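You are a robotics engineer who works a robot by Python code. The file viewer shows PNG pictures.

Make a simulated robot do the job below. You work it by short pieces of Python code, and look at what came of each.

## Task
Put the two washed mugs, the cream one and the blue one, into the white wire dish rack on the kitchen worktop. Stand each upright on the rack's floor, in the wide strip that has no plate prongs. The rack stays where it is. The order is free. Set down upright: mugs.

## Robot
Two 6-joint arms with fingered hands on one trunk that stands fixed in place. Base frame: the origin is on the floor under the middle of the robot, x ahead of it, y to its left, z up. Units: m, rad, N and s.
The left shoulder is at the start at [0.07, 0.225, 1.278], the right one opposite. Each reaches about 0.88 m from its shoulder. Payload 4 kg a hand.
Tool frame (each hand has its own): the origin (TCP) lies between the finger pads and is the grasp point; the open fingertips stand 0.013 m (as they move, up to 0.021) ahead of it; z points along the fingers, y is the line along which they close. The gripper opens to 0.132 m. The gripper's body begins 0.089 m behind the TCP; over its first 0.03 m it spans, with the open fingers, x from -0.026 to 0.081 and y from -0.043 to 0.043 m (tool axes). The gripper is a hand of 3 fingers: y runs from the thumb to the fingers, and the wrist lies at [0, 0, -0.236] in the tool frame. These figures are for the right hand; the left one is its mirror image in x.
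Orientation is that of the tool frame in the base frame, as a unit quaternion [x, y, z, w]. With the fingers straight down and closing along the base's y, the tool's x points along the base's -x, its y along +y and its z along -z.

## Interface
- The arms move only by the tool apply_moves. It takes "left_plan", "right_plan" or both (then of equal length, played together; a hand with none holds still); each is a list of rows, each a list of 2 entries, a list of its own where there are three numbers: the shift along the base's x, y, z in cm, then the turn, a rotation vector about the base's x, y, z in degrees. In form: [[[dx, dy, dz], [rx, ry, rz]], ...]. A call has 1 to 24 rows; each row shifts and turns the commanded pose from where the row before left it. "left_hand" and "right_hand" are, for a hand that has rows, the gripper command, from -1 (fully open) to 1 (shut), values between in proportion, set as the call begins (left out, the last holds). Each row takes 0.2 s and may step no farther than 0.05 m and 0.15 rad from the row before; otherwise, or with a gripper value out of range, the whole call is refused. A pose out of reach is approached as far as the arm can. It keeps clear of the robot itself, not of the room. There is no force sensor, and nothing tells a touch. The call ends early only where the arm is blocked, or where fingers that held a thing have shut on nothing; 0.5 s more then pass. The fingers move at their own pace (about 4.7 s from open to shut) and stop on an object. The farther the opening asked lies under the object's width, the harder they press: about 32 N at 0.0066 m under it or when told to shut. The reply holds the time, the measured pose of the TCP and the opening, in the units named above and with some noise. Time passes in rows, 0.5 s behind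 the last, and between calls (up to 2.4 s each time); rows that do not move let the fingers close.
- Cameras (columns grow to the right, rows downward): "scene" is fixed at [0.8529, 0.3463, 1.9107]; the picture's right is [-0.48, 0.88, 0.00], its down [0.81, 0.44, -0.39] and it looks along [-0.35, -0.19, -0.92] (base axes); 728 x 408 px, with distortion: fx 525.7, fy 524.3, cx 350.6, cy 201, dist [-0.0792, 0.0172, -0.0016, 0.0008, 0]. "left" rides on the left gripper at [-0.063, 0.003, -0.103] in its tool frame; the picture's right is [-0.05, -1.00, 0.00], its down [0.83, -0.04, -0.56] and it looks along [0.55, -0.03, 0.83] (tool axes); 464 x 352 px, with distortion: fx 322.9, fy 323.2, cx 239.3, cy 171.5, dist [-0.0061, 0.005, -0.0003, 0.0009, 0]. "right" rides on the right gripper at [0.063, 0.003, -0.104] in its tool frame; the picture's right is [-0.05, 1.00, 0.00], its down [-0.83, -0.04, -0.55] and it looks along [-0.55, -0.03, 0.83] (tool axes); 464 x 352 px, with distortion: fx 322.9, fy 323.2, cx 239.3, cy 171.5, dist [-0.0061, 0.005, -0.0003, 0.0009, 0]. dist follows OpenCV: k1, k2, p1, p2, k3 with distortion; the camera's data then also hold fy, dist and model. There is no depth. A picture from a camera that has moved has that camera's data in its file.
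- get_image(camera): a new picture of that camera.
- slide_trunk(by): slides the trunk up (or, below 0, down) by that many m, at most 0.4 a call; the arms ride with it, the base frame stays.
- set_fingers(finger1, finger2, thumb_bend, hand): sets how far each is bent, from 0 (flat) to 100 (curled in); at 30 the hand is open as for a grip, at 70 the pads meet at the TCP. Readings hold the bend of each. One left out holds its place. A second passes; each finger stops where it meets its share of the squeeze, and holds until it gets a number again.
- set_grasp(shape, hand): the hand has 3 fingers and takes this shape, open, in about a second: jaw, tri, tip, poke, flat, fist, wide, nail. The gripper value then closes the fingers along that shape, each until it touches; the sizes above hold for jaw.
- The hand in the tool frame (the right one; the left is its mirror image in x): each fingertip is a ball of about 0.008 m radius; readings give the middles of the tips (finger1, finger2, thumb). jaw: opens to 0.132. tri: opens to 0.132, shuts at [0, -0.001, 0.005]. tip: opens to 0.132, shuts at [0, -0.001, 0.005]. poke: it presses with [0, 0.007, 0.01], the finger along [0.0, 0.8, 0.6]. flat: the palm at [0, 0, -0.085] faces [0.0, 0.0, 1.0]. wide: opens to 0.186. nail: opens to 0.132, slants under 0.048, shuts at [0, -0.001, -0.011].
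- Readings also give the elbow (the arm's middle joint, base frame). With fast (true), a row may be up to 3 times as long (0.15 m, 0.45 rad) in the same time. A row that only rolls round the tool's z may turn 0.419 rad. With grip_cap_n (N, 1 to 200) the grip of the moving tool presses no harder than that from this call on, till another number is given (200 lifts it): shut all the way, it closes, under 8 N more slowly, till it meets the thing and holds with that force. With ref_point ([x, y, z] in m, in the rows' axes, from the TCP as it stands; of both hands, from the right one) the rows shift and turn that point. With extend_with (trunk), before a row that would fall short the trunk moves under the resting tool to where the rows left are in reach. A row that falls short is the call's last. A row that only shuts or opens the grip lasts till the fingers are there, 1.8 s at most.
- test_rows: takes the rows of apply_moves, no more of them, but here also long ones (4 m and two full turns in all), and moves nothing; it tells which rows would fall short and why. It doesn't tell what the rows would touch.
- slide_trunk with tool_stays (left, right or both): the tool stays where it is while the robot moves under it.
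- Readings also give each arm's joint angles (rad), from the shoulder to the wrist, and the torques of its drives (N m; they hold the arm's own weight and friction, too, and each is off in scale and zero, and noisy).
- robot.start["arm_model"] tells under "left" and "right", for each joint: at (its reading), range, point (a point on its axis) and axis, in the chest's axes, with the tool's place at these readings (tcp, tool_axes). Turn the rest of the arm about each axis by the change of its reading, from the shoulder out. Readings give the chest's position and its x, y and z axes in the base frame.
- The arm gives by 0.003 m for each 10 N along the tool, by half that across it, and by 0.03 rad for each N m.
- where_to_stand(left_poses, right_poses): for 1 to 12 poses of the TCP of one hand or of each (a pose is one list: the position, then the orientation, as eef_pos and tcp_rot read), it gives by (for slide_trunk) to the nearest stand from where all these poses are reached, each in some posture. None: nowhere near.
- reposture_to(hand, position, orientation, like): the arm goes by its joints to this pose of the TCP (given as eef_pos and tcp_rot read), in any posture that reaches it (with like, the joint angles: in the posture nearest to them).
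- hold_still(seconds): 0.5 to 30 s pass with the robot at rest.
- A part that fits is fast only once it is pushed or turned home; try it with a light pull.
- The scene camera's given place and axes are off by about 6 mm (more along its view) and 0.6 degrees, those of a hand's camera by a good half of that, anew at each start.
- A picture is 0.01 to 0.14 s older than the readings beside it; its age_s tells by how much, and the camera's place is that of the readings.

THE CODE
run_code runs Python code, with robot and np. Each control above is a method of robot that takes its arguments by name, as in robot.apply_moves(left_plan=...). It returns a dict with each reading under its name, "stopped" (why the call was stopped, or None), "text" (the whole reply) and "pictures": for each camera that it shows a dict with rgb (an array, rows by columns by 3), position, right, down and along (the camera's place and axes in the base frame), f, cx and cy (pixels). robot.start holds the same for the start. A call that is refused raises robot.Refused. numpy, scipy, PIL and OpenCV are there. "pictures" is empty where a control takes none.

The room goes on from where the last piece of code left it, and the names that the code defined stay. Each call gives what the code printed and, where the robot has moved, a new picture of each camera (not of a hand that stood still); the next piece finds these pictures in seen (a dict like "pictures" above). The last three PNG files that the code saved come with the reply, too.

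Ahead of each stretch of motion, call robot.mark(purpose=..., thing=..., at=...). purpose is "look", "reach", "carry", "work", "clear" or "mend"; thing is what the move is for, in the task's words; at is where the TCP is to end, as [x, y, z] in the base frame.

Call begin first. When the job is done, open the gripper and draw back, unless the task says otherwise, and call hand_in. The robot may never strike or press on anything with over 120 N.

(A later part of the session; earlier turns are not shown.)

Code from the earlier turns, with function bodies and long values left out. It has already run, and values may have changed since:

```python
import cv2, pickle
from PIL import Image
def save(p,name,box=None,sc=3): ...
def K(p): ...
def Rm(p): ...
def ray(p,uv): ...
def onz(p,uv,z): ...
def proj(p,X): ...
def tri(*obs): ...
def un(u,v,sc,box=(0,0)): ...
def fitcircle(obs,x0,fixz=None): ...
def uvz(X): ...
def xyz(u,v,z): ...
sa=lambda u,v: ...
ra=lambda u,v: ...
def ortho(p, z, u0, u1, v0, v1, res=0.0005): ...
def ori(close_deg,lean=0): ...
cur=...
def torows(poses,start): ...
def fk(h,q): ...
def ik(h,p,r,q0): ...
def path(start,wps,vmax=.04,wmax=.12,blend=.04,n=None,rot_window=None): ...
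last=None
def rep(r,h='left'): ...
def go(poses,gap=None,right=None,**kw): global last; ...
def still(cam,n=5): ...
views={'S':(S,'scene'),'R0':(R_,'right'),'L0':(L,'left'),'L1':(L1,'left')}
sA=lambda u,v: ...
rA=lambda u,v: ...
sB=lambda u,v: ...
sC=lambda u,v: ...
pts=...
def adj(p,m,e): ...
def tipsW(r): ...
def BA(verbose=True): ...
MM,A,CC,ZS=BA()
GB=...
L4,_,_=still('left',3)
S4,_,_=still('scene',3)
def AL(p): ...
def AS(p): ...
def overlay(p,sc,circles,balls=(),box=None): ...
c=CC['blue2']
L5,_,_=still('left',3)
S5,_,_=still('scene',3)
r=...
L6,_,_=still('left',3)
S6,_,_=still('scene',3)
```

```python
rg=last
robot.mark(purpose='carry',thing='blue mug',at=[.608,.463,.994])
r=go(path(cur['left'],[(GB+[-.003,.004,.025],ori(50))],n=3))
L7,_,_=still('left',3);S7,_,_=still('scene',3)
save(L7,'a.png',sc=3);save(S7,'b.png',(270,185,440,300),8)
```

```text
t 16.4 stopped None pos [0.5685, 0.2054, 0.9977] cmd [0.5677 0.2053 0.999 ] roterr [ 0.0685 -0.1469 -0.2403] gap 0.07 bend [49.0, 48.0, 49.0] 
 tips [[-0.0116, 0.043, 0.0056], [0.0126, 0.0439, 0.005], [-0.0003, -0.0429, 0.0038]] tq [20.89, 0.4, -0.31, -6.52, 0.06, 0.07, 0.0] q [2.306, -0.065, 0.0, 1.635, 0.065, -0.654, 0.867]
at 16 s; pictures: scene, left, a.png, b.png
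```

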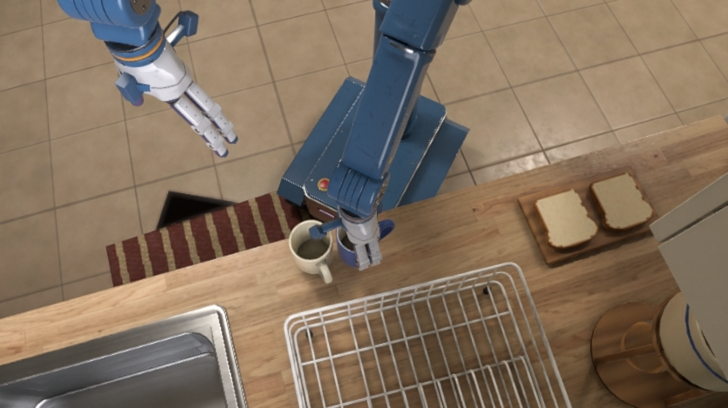

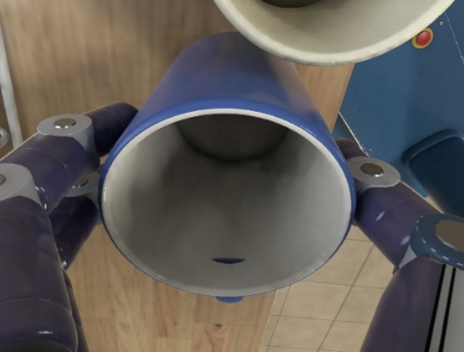

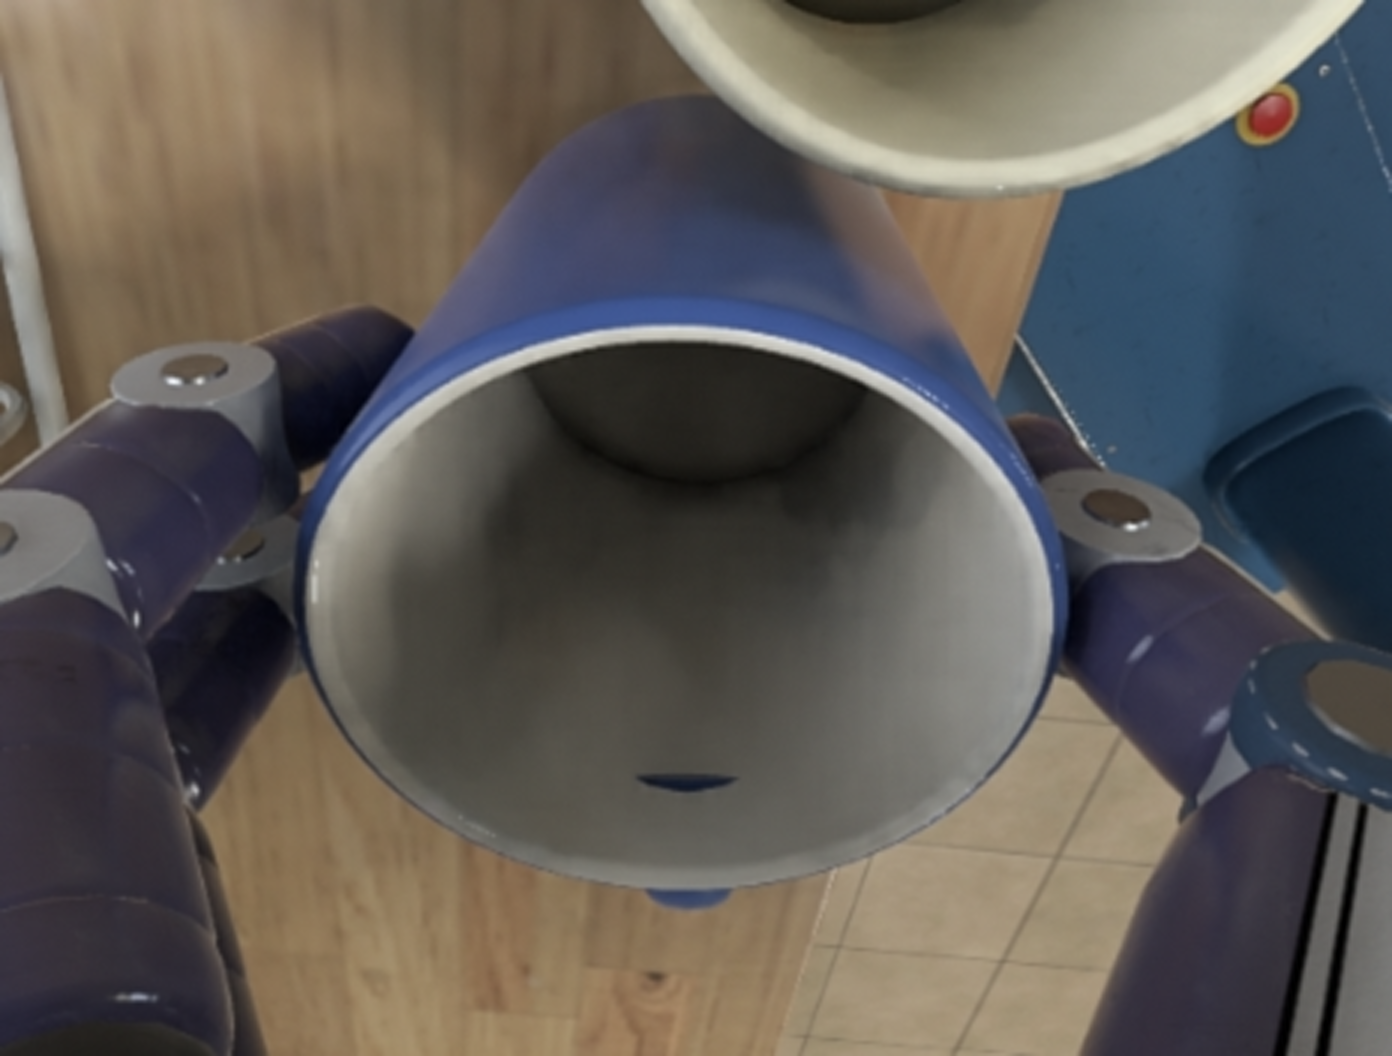

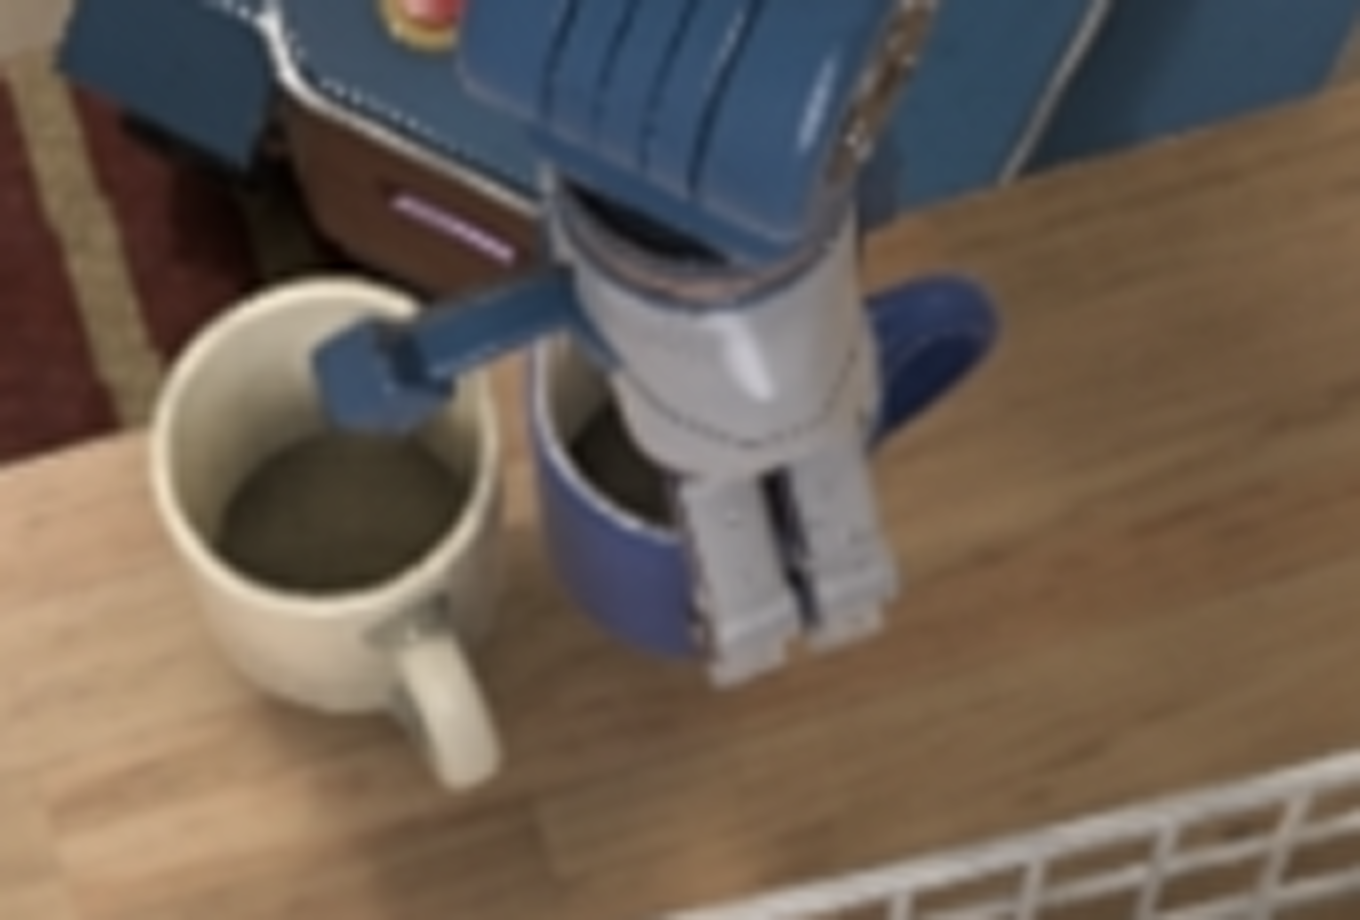

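```python
SA=A['S']
cr1=[(224,558),(305,537),(438,503),(518,484),(598,464),(677,444),(755,424),(833,404),(910,384),(987,365),(1063,346),(1138,327)]
X1=np.array([onz(SA,sB(*q_),ZS[1]) for q_ in cr1]);print(np.array([uvz(x) for x in X1]))
Aax=X1[-1]-X1[0];Aax/=np.linalg.norm(Aax);Bax=np.array([Aax[1],-Aax[0],0]);print(Aax,np.degrees(np.arctan2(Aax[1],Aax[0])))
for n,q_,z in [('cross2',(493,743),.931),('cross2',(663,697),.931),('cross2',(1137,571),.931),('ring',(397,333),.942),('ring',(940,203),.942),('top',(395,265),1.032),('top',(975,122),1.032),('end',(1200,310),.942)]:
    d=onz(SA,sB(*q_),z)-X1[0];print(n,d@Aax,d@Bax)
TB=X1[9]+.014*Bax;TC=X1[4]+.004*Bax;print(TB,TC,uvz(TB),uvz(TC))
overlay(SA,5,[(*TB[:2],.933,.036),(*TC[:2],.933,.038)],box=(270,250,590,408)).save('a.png')
pl=path(cur['left'],[((.566,.215,1.122),ori(52)),((*TB[:2],1.122),ori(83)),((*TB[:2],1.04),ori(83))],vmax=.033,blend=.03)
for p,r_ in pl: print(uvz(p),(p-X1[0])@Bax)
print(robot.test_rows(left_plan=torows(pl,cur['left']))['text'])
```

```text
[[-0.393   0.726   0.9315]
 [-0.3629  0.7274  0.9315]
 [-0.3133  0.7299  0.9315]
 [-0.2834  0.732   0.9315]
 [-0.2533  0.7338  0.9315]
 [-0.2234  0.7356  0.9315]
 [-0.1936  0.7373  0.9315]
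 [-0.1636  0.739   0.9315]
 [-0.1338  0.7407  0.9315]
 [-0.1039  0.7428  0.9315]
 [-0.0742  0.7448  0.9315]
 [-0.0445  0.7468  0.9315]]
[-0.6638  0.7479  0.    ] 131.5896032604133
cross2 0.07842565005274905 0.08482106471824703
cross2 0.14085971818524076 0.08412107691510282
cross2 0.31927558371954823 0.08417067226352942
ring 0.07954507580664096 -0.06279283143189167
ring 0.28876165366456 -0.0614230652084959
top 0.08065709639569248 -0.06882388179929103
top 0.28621229485832006 -0.06930406831913448
end 0.37034349690537294 0.0009620869046317356
[0.6092 0.461  0.9315] [0.701  0.3424 0.9315] [-0.1048  0.7568  0.9315] [-0.2535  0.7378  0.9315]
[-0.2554  0.5472  1.0116] -0.18670793304858538
[-0.2538  0.5483  1.0368] -0.18564892812513417
[-0.2517  0.5498  1.0683] -0.1843251719708202
[-0.2492  0.5519  1.0989] -0.18234071217930725
[-0.2406  0.5633  1.1176] -0.17148733780894607
[-0.2247  0.5858  1.122 ] -0.14997652713886137
[-0.2065  0.6117  1.122 ] -0.12522214586538005
[-0.1884  0.6376  1.122 ] -0.10046776459189871
[-0.1702  0.6634  1.122 ] -0.0757133833184174
[-0.1521  0.6893  1.122 ] -0.05095900204493613
[-0.1339  0.7152  1.122 ] -0.02620462077145478
[-0.1167  0.7398  1.1204] -0.0026849620549278808
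[-0.1067  0.754   1.1062] 0.010928025226228535
[-0.1048  0.7568  1.0779] 0.0135498104184817
[-0.1048  0.7568  1.0526] 0.0135498104184817
[-0.1048  0.7568  1.04  ] 0.0135498104184817
every row is in reach
left fingertips at the last pose, as now bent (base frame): [[0.626, 0.501, 1.034], [0.602, 0.505, 1.034], [0.603, 0.417, 1.035]]
at 16 s; pictures: scene, a.png
```

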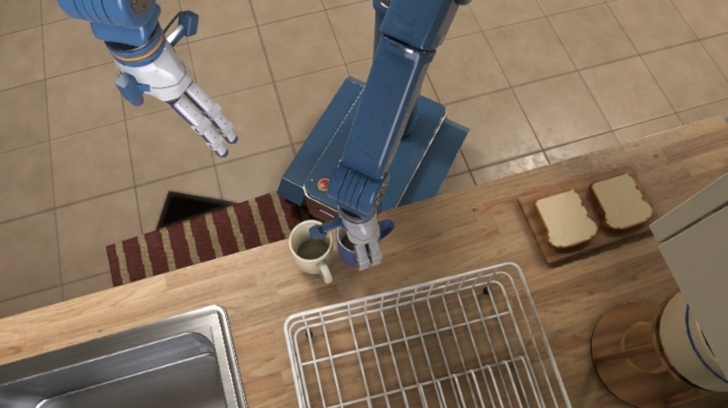

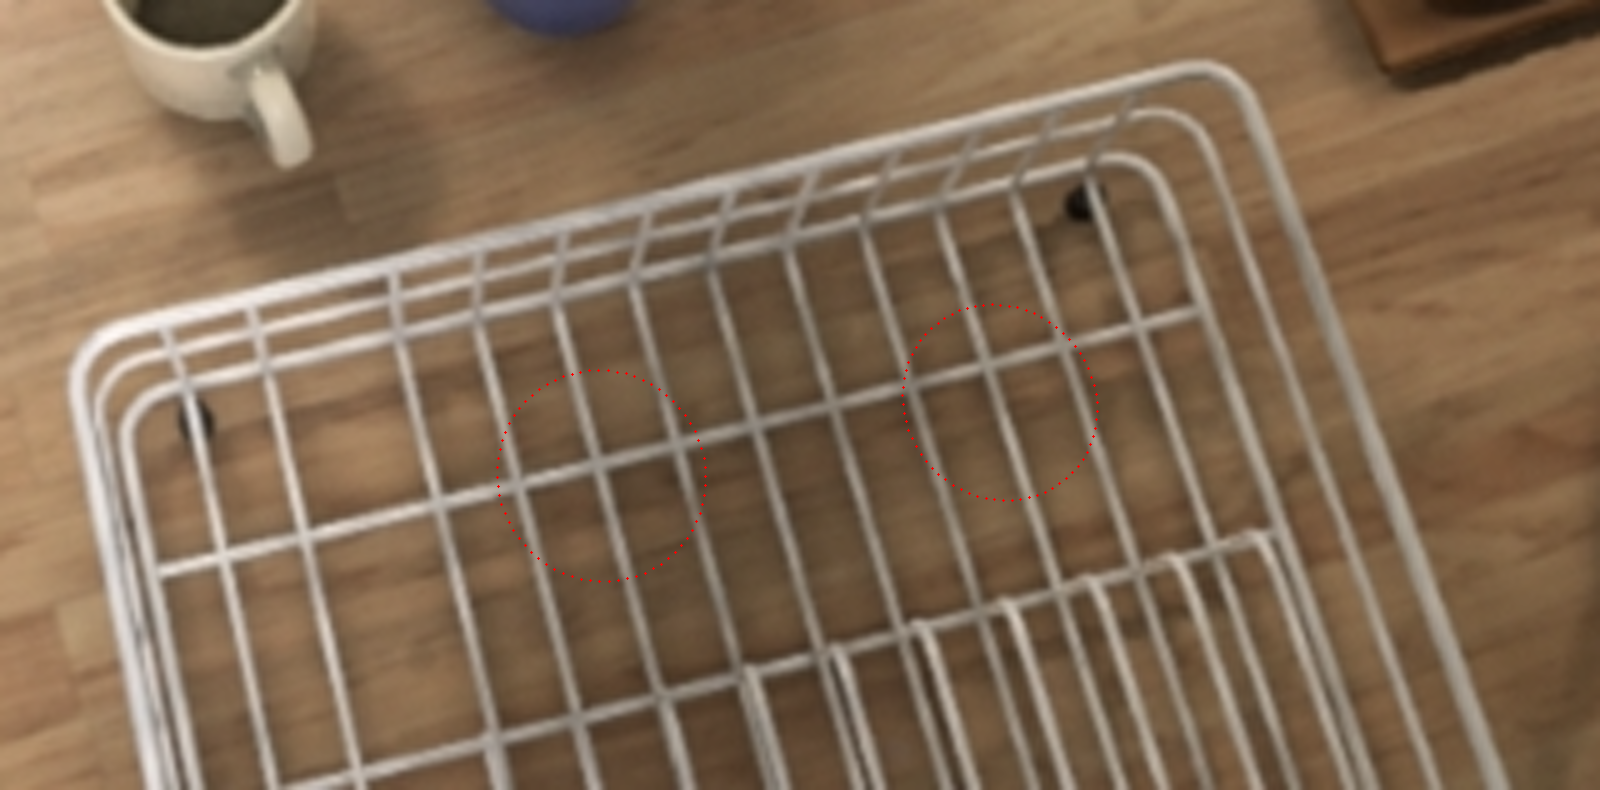

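```python
robot.mark(purpose='carry',thing='blue mug',at=[.609,.461,.994])
pl=path(cur['left'],[((.566,.215,1.124),ori(52)),((*TB[:2],1.124),ori(90)),((*TB[:2],1.018),ori(90))],vmax=.033,blend=.03)
r=go(pl)
L8,_,_=still('left',3);S8,_,_=still('scene',3)
save(L8,'a.png',sc=3);save(S8,'b.png',(390,230,600,408),6)
```

```text
t 20.2 stopped None pos [0.6098, 0.4617, 1.0163] cmd [0.6092 0.461  1.018 ] roterr [ 0.      0.4584 -0.4584] gap 0.07 bend [49.0, 48.0, 49.0] 
 tips [[-0.0116, 0.043, 0.0056], [0.0123, 0.0455, 0.005], [-0.0003, -0.0429, 0.0038]] tq [21.95, -4.41, -0.25, -8.06, -0.09, 0.08, 0.05] q [2.152, 0.503, 0.0, 1.117, -0.319, -0.991, 1.307]
at 20 s; pictures: scene, left, a.png, b.png
```

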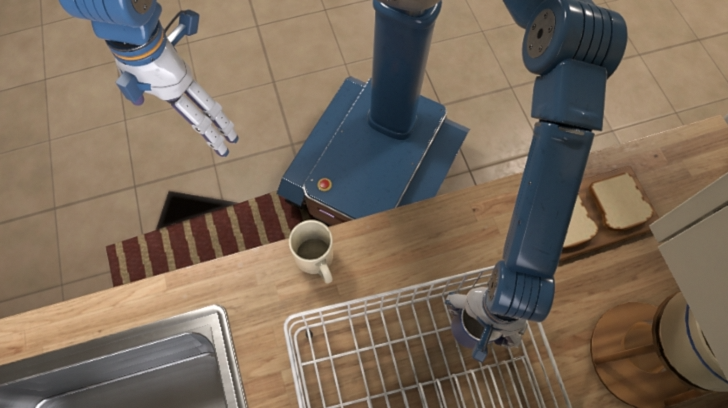

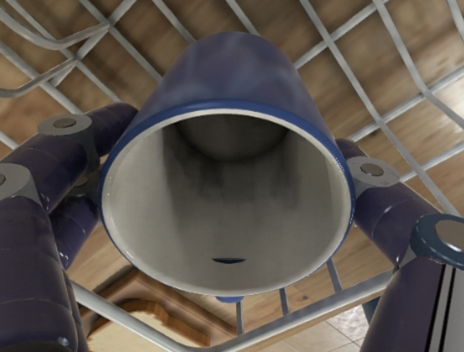

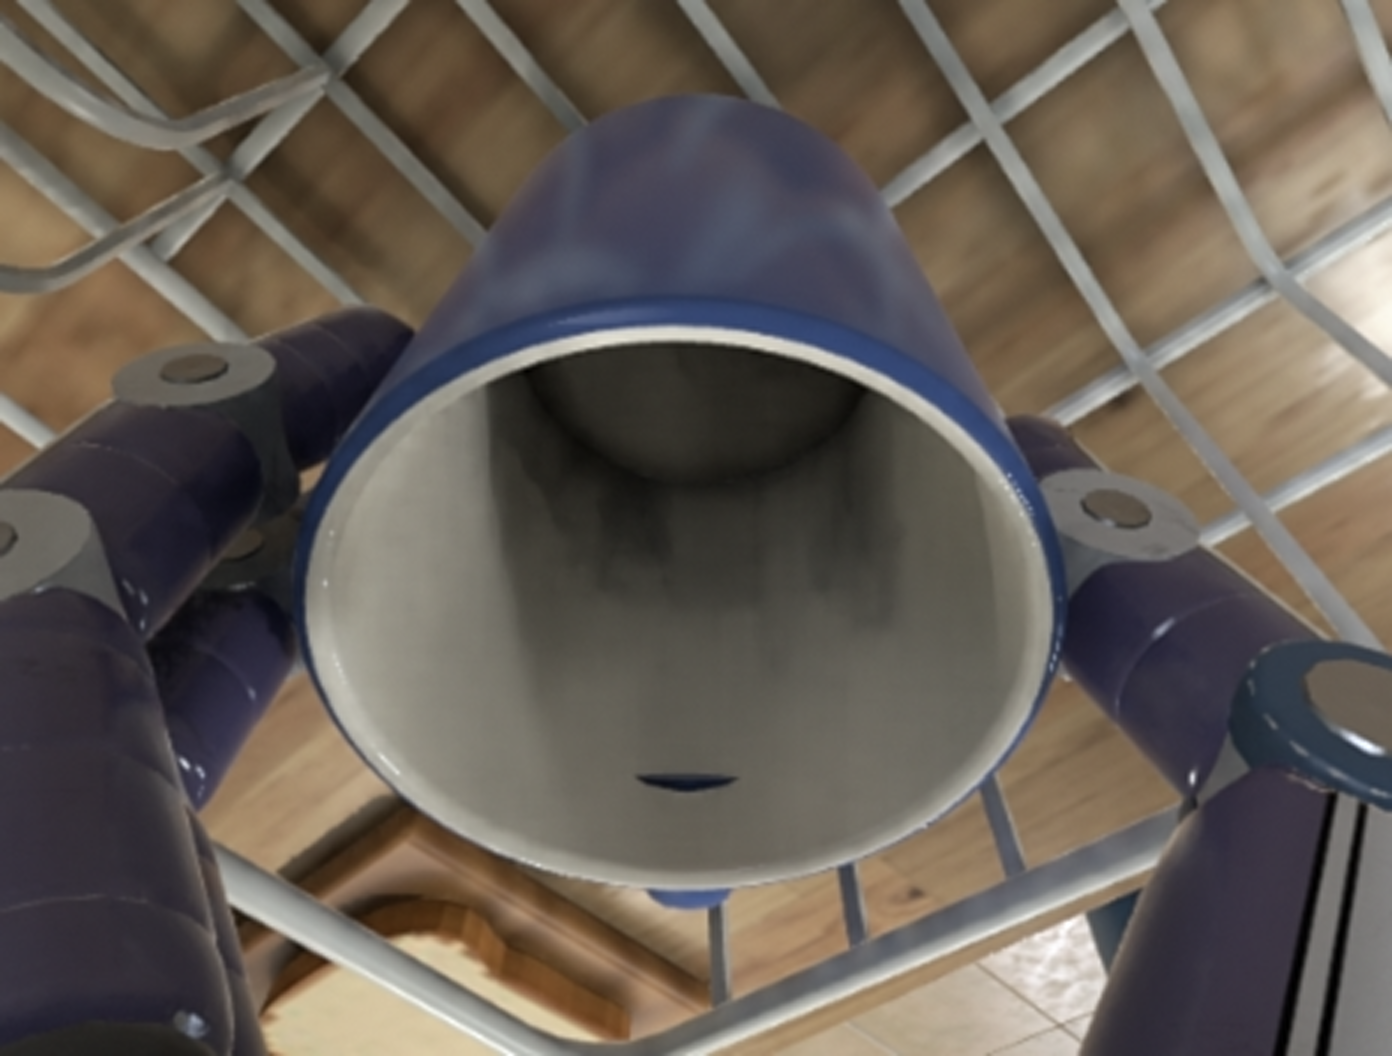

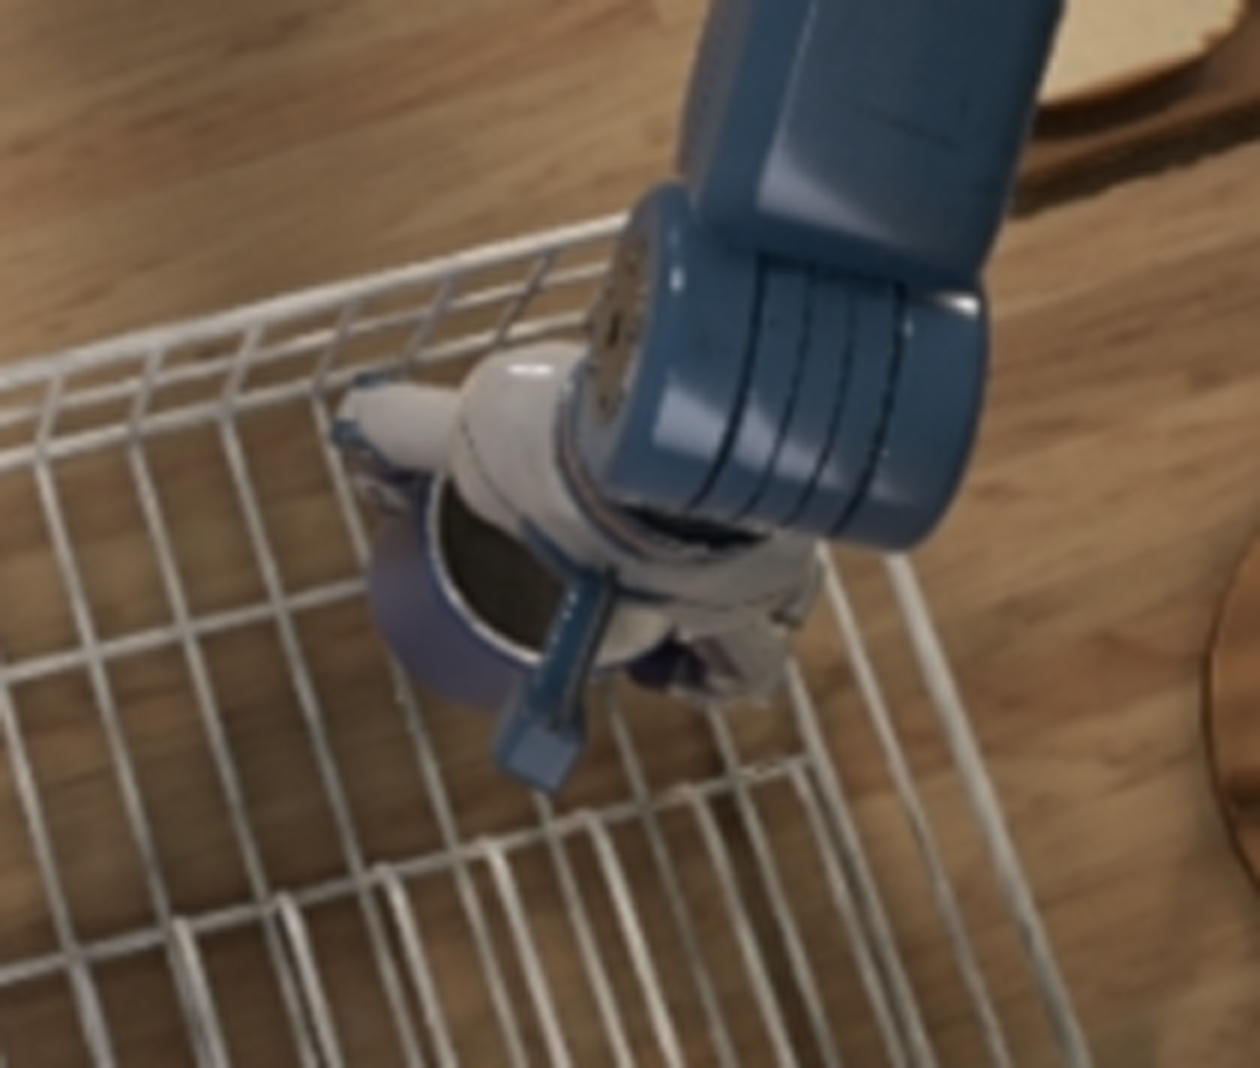

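```python
views['L8']=(L8,'left')
pts['w12c2']=('floor',{'S':sB(1215,551),'L8':un(228,183,3)})
pts['w11c2']=('floor',{'S':sB(1137,571),'L8':un(328,78,3)})
pts['w8c1']=('floor',{'S':sB(833,404),'L8':un(987,122,3)})
pts['w7c1']=('floor',{'S':sB(755,424),'L8':un(1133,10,3)})
pts['knot'][1]['L8']=un(914,893,3)
for n in('w1b','w2b','w3b'): pts[n]=(None,pts[n][1])
MM,A,CC,ZS=BA()
```

```text
cost 24.37119214476234
[[-0.0027 -0.0041  0.0001 -0.001   0.0026  0.0068]
 [-0.0013 -0.0009  0.0012  0.0009 -0.0013 -0.0062]
 [ 0.0036 -0.0011 -0.0062 -0.0006  0.0031 -0.0017]]
planes [0.9112 0.9284 1.0328]
{'blue': array([0.5197, 0.2363, 1.0058, 0.0398]), 'cream': array([0.6127, 0.1324, 1.0059, 0.04  ]), 'blue2': array([0.57  , 0.2002, 1.006 , 0.0396])}
[[-0.0002 -0.0002  0.     -0.0002  0.0005  0.0012]
 [-0.0002 -0.0001  0.      0.0005 -0.0007 -0.0032]
 [-0.0006 -0.0006 -0.      0.0004 -0.0008 -0.0003]
 [ 0.0006 -0.0002  0.0001 -0.      0.0026  0.0001]
 [-0.0001  0.0006 -0.0005 -0.0008 -0.0001 -0.0025]
 [-0.0002 -0.0003  0.0002  0.0004 -0.0009  0.0013]]
knot [0.003  0.5285 0.9105] {'S': [-0.1, 0.1], 'L0': [0.3, 0.3], 'L1': [-0.3, 0.0], 'L3': [-0.0, 0.1], 'L8': [0.0, -0.0]}
knot2 [0.439  0.5301 0.9113] {'S': [0.3, 0.1], 'L0': [0.3, -0.1]}
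plank [0.0329 0.592  0.9116] {'S': [0.3, -0.1], 'L0': [-0.2, -0.6], 'L1': [0.3, -0.0], 'L3': [0.2, 0.1]}
plankR [-0.636   0.509   0.9108] {'S': [0.4, -0.4], 'R0': [-0.1, 0.6]}
plankR2 [-0.4577  0.7223  0.9119] {'S': [-0.0, 0.7], 'R0': [-0.3, -0.8]}
board [0.1003 0.535  0.9126] {'S': [0.6, 0.2], 'L0': [0.4, -0.3], 'L1': [0.2, 0.1]}
estop [-0.2226  0.0784  0.251 ] {'S': [-0.5, 0.3], 'L0': [-0.3, 0.5], 'L1': [-0.0, -0.0], 'L3': [-0.0, -0.0]}
screw2 [0.0953 0.0981 0.2636] {'S': [0.2, 0.0], 'L0': [0.1, 0.1], 'L1': [0.0, 0.0], 'L3': [-0.0, -0.1]}
w1b [-0.3899  0.6678  0.9342] {'S': [-0.1, 0.1], 'R0': [0.1, -0.1]}
w2b [-0.3595  0.6697  0.9331] {'S': [0.3, -0.1], 'R0': [-0.1, 0.2]}
w3b [-0.3092  0.6721  0.9326] {'S': [0.4, -0.2], 'R0': [-0.2, 0.3]}
w1c [-0.3938  0.7271  0.9281] {'S': [-0.2, -0.1], 'R0': [0.2, 0.1]}
w1m [-0.3906  0.6595  0.9822] {'S': [-0.6, 0.2], 'R0': [0.3, -0.4]}
w2m [-0.3599  0.6614  0.9827] {'S': [-0.3, 0.2], 'R0': [0.2, -0.2]}
ctop [-0.4129  0.6602  1.0329] {'S': [0.1, 0.0], 'R0': [-0.1, -0.0]}
cltop [-0.014   0.6839  1.0327] {'S': [-1.6, -0.3], 'L0': [-0.6, 0.1]}
knot3 [-0.1535  0.6563  0.9111] {'L1': [0.1, -0.1], 'L3': [-0.1, 0.1]}
w12c2 [-0.0465  0.8314  0.9284] {'S': [0.3, -0.5], 'L8': [0.0, -0.2]}
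w11c2 [-0.0771  0.8293  0.9283] {'S': [0.1, -0.4], 'L8': [-0.0, -0.1]}
w8c1 [-0.1633  0.7398  0.9284] {'S': [-0.3, 0.3], 'L8': [-0.1, 0.1]}
w7c1 [-0.1933  0.7382  0.9285] {'S': [-0.3, 0.4], 'L8': [-0.0, 0.1]}
at 20 s; pictures: none, as the robot has not moved
```

```python
robot.mark(purpose='carry',thing='blue mug',at=[.609,.461,.992])
r=go([(np.array([*TB[:2],z]),ori(90)) for z in(1.008,1.0,.9955,.9932)])
L9,_,_=still('left',3);S9,_,_=still('scene',3)
save(L9,'a.png',sc=3);save(S9,'b.png',(390,230,600,408),6)
def rimrow(p,r0=98,r1=116,c0=222,c1=234):
    g=np.asarray(p['rgb'],float)[r0:r1,c0:c1,0].mean(1);w=np.clip(g-(g.max()+g.min())/2,0,None);return (w*np.arange(r0,r1)).sum()/w.sum()
print([round(rimrow(p),2) for p in(L6,L7,L8,L9)])
```

```text
t 21.4 stopped None pos [0.61, 0.4603, 0.9948] cmd [0.6092 0.461  0.9932] roterr [ 0.2292  0.     -0.2292] gap 0.07 bend [49.0, 48.0, 49.0] 
 tips [[-0.0116, 0.043, 0.0056], [0.0116, 0.0438, 0.0051], [-0.0003, -0.0429, 0.0038]] tq [15.18, -3.03, -0.33, -4.63, 0.02, -0.19, 0.06] q [2.098, 0.494, 0.0, 1.094, -0.293, -0.958, 1.3]
[np.float64(107.43), np.float64(110.32), np.float64(110.83), np.float64(108.2)]
at 21 s; pictures: scene, left, a.png, b.png
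```

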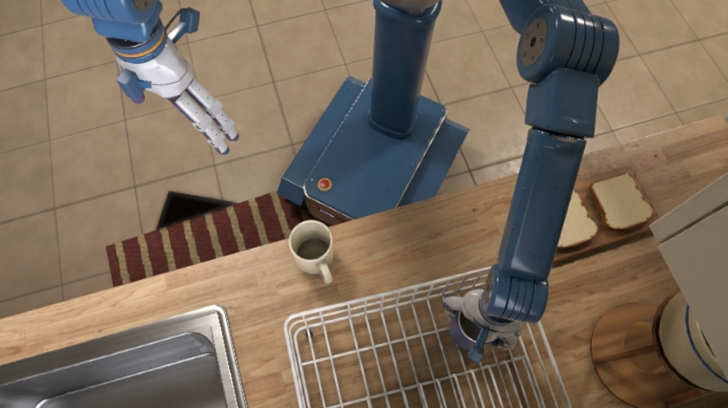

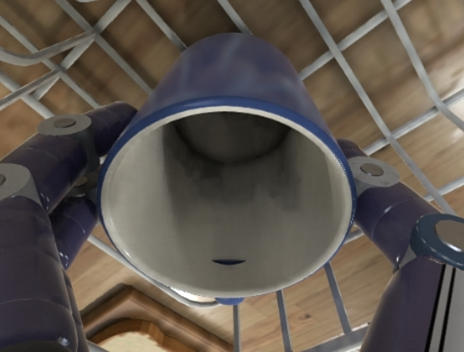

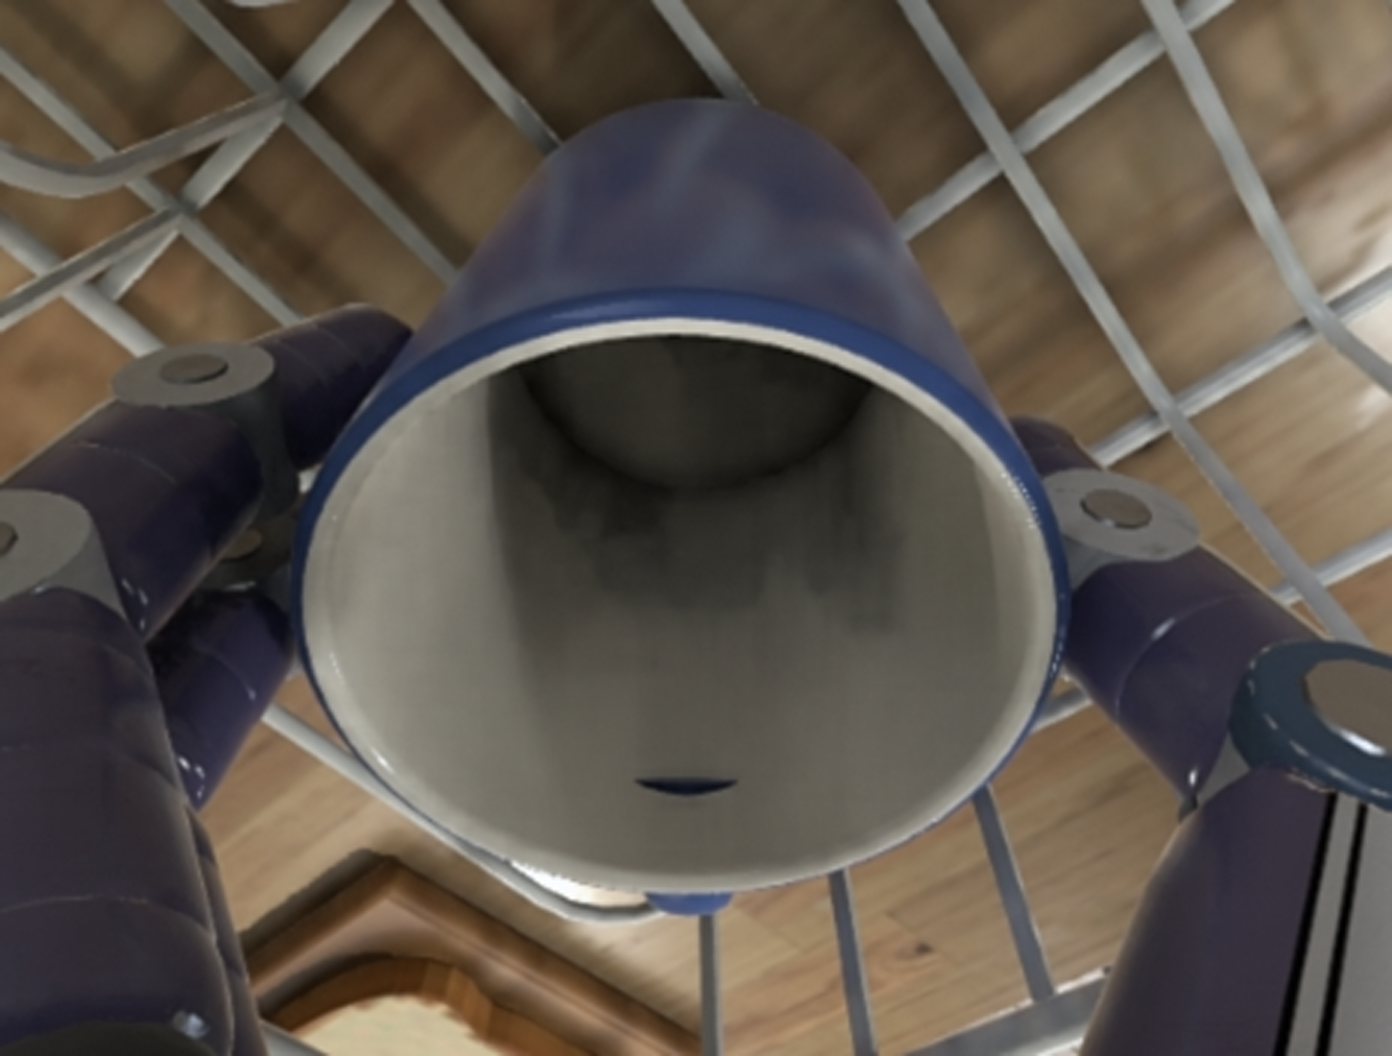

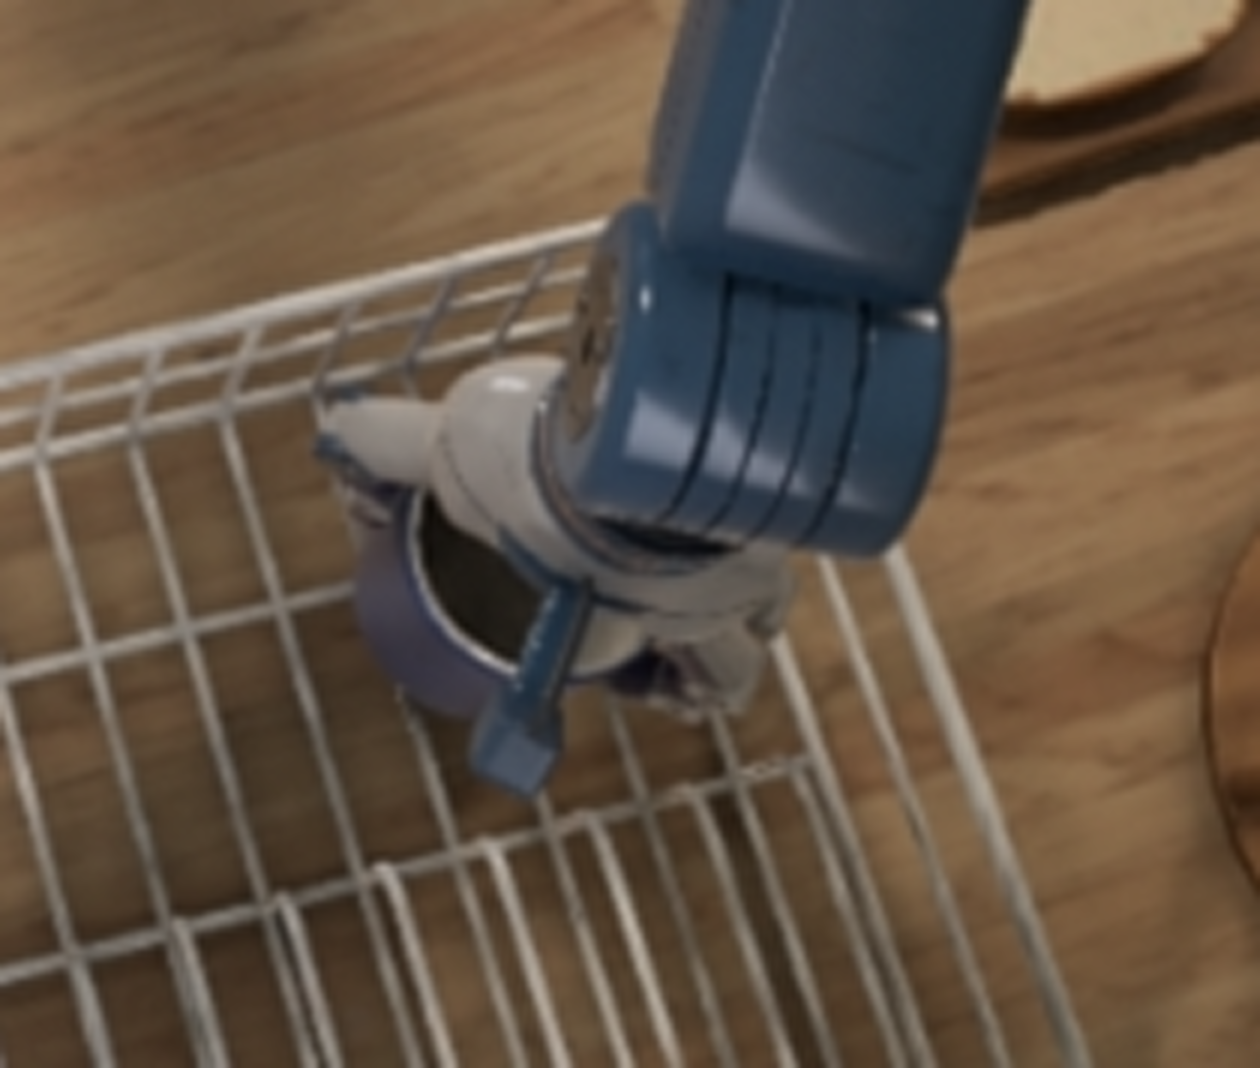

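```python
C=CC['cream'][:2];OC=ori(112,10);OT=ori(140,10)
TC=X1[4]+.002*Bax
up=[((*TB[:2],1.078),ori(90))]
pl=path(cur['left'],up+[((C[0],C[1]+.002,1.066),OC)],vmax=.042,blend=.025)
for p,r_ in pl: print(p,np.linalg.norm(p[:2]-TB[:2]).round(4))
rest=[((*C,.975),OC),((C[0],C[1]+.01,1.125),OC),((*TC[:2],1.125),OT),((*TC[:2],.996),OT),((*TC[:2],1.10),OT)]
print(robot.test_rows(left_plan=torows(pl+rest,cur['left']))['text'])
```

```text
[0.6092 0.461  1.009 ] 0.0
[0.6092 0.461  1.0407] 0.0
[0.6093 0.4528 1.0718] 0.0082
[0.6096 0.4192 1.0765] 0.0418
[0.6101 0.3796 1.075 ] 0.0814
[0.6105 0.3401 1.0736] 0.121
[0.6109 0.3005 1.0721] 0.1605
[0.6113 0.261  1.0707] 0.2001
[0.6118 0.2214 1.0692] 0.2396
[0.6122 0.1819 1.0677] 0.2792
[0.6125 0.1502 1.0666] 0.3108
[0.6127 0.1344 1.066 ] 0.3267
left hand would fall short: row 12, 14 (row 12: the arm would meet the robot's body; short by 0.003 m and 0.0 rad; another posture of the arm reaches the last pose; with extend_with the robot looks for a place from which the rows are in reach)
left fingertips at the last pose, as now bent (base frame): [[0.674, 0.378, 1.096], [0.658, 0.36, 1.092], [0.732, 0.313, 1.095]]
at 21 s; pictures: scene
```

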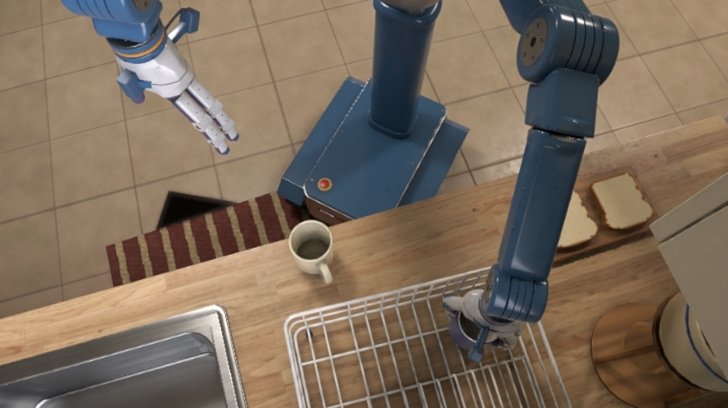

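```python
for ln,cp in[(8,138),(7,138),(6,138)]:
    OC=ori(112,ln);OT=ori(cp,ln)
    pl=path(cur['left'],up+[((C[0],C[1]+.003,1.062),OC)],vmax=.042,blend=.025)
    rest=[((*C,.975),OC),((C[0],C[1]+.015,1.125),OC),((*TC[:2],1.125),OT),((*TC[:2],.996),OT),((*TC[:2],1.10),OT)]
    print(ln,robot.test_rows(left_plan=torows(pl+rest,cur['left']))['text'].split('\n')[0])
    q=np.array(last['left_joint angles'])
    for p,r_ in pl[-1:]+rest:
        q,e=ik('left',np.array(p),r_,q);print(np.round(q,2),fk('left',q)[2][5])
```

```text
8 every row is in reach
[ 2.33 -0.26 -0.    1.43  0.15 -0.77  2.06] [0.5822 0.1231 1.296 ]
[ 2.15 -0.26  0.    1.4   0.11 -0.62  2.1 ] [0.5822 0.1201 1.209 ]
[ 2.44 -0.23  0.    1.41  0.13 -0.9   2.04] [0.5822 0.1351 1.359 ]
[ 2.07  0.16 -0.    0.72 -0.17 -1.24  2.31] [0.6775 0.3167 1.359 ]
[ 1.88  0.16  0.    0.76 -0.16 -1.01  2.33] [0.6775 0.3167 1.23  ]
[ 2.04  0.16  0.    0.76 -0.17 -1.18  2.32] [0.6775 0.3167 1.334 ]
7 every row is in reach
[ 2.32 -0.25  0.    1.41  0.15 -0.8   2.05] [0.586  0.1246 1.2966]
[ 2.14 -0.26 -0.    1.39  0.11 -0.64  2.09] [0.586  0.1216 1.2096]
[ 2.43 -0.22  0.    1.39  0.13 -0.93  2.04] [0.586  0.1366 1.3596]
[ 2.05  0.16  0.    0.68 -0.16 -1.27  2.3 ] [0.6802 0.3197 1.3596]
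[ 1.86  0.16 -0.    0.73 -0.14 -1.04  2.32] [0.6802 0.3197 1.2306]
[ 2.02  0.16  0.    0.72 -0.16 -1.21  2.31] [0.6802 0.3197 1.3346]
6 every row is in reach
[ 2.31 -0.24  0.    1.39  0.15 -0.82  2.05] [0.5898 0.1262 1.2971]
[ 2.13 -0.25  0.    1.37  0.12 -0.67  2.08] [0.5898 0.1232 1.2101]
[ 2.42 -0.21 -0.    1.37  0.13 -0.95  2.03] [0.5898 0.1382 1.3601]
[ 2.03  0.16 -0.    0.64 -0.14 -1.3   2.29] [0.683  0.3228 1.3601]
[ 1.84  0.17  0.    0.69 -0.13 -1.07  2.3 ] [0.683  0.3228 1.2311]
[ 2.01  0.17  0.    0.68 -0.14 -1.24  2.3 ] [0.683  0.3228 1.3351]
at 21 s; pictures: scene
```

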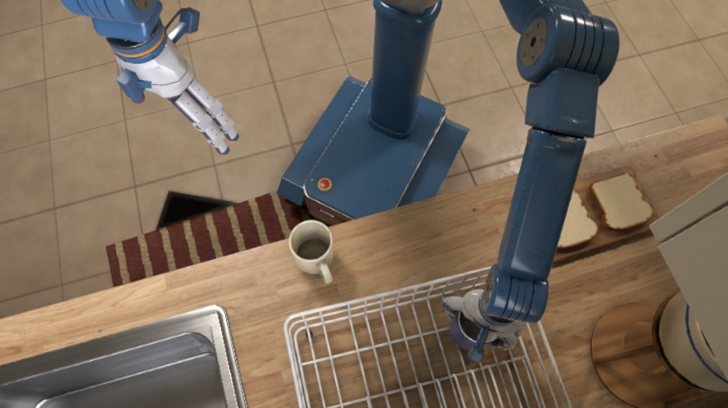

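```python
OC=ori(112,7);OT=ori(138,7)
robot.mark(purpose='clear',thing='blue mug',at=[.609,.461,1.08])
r=go([cur['left']],gap=.102)
if not r['stopped'] and r['left_finger_gap']>.092:
    robot.mark(purpose='reach',thing='cream mug',at=[.613,.132,.974])
    r=go(path(cur['left'],[((*TB[:2],1.088),ori(90)),((C[0],C[1]+.003,1.062),OC)],vmax=.042,blend=.025))
L10,_,_=still('left',3);S10,_,_=still('scene',3)
overlay(AL(L10),3,[CC['cream'],(*C,.911,.038)],tipsW(last)).save('a.png');save(S10,'b.png',(390,230,600,408),6)
```

```text
t 22.9 stopped None pos [0.6072, 0.4608, 0.9937] cmd [0.6092 0.461  0.9932] roterr [ 0.1146  0.1146 -0.1146] gap 0.1018 bend [39.0, 39.0, 40.0] 
 tips [[-0.0123, 0.0594, 0.0055], [0.0122, 0.0586, 0.0063], [0.0, -0.0601, 0.0037]] tq [19.42, -4.03, -0.42, -7.36, 0.07, -0.06, -0.03] q [2.096, 0.497, 0.0, 1.1, -0.293, -0.955, 1.302]
t 26.5 stopped None pos [0.61, 0.1342, 1.0627] cmd [0.6127 0.1354 1.062 ] roterr [ 0.163   0.0246 -0.1584] gap 0.1018 bend [39.0, 39.0, 40.0] 
 tips [[-0.0123, 0.0594, 0.0055], [0.0122, 0.0586, 0.0063], [0.0, -0.0601, 0.0037]] tq [18.2, 3.39, -0.2, -7.34, -0.12, 0.02, 0.04] q [2.381, -0.279, 0.0, 1.492, 0.183, -0.766, 2.035]
at 27 s; pictures: scene, left, a.png, b.png
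```

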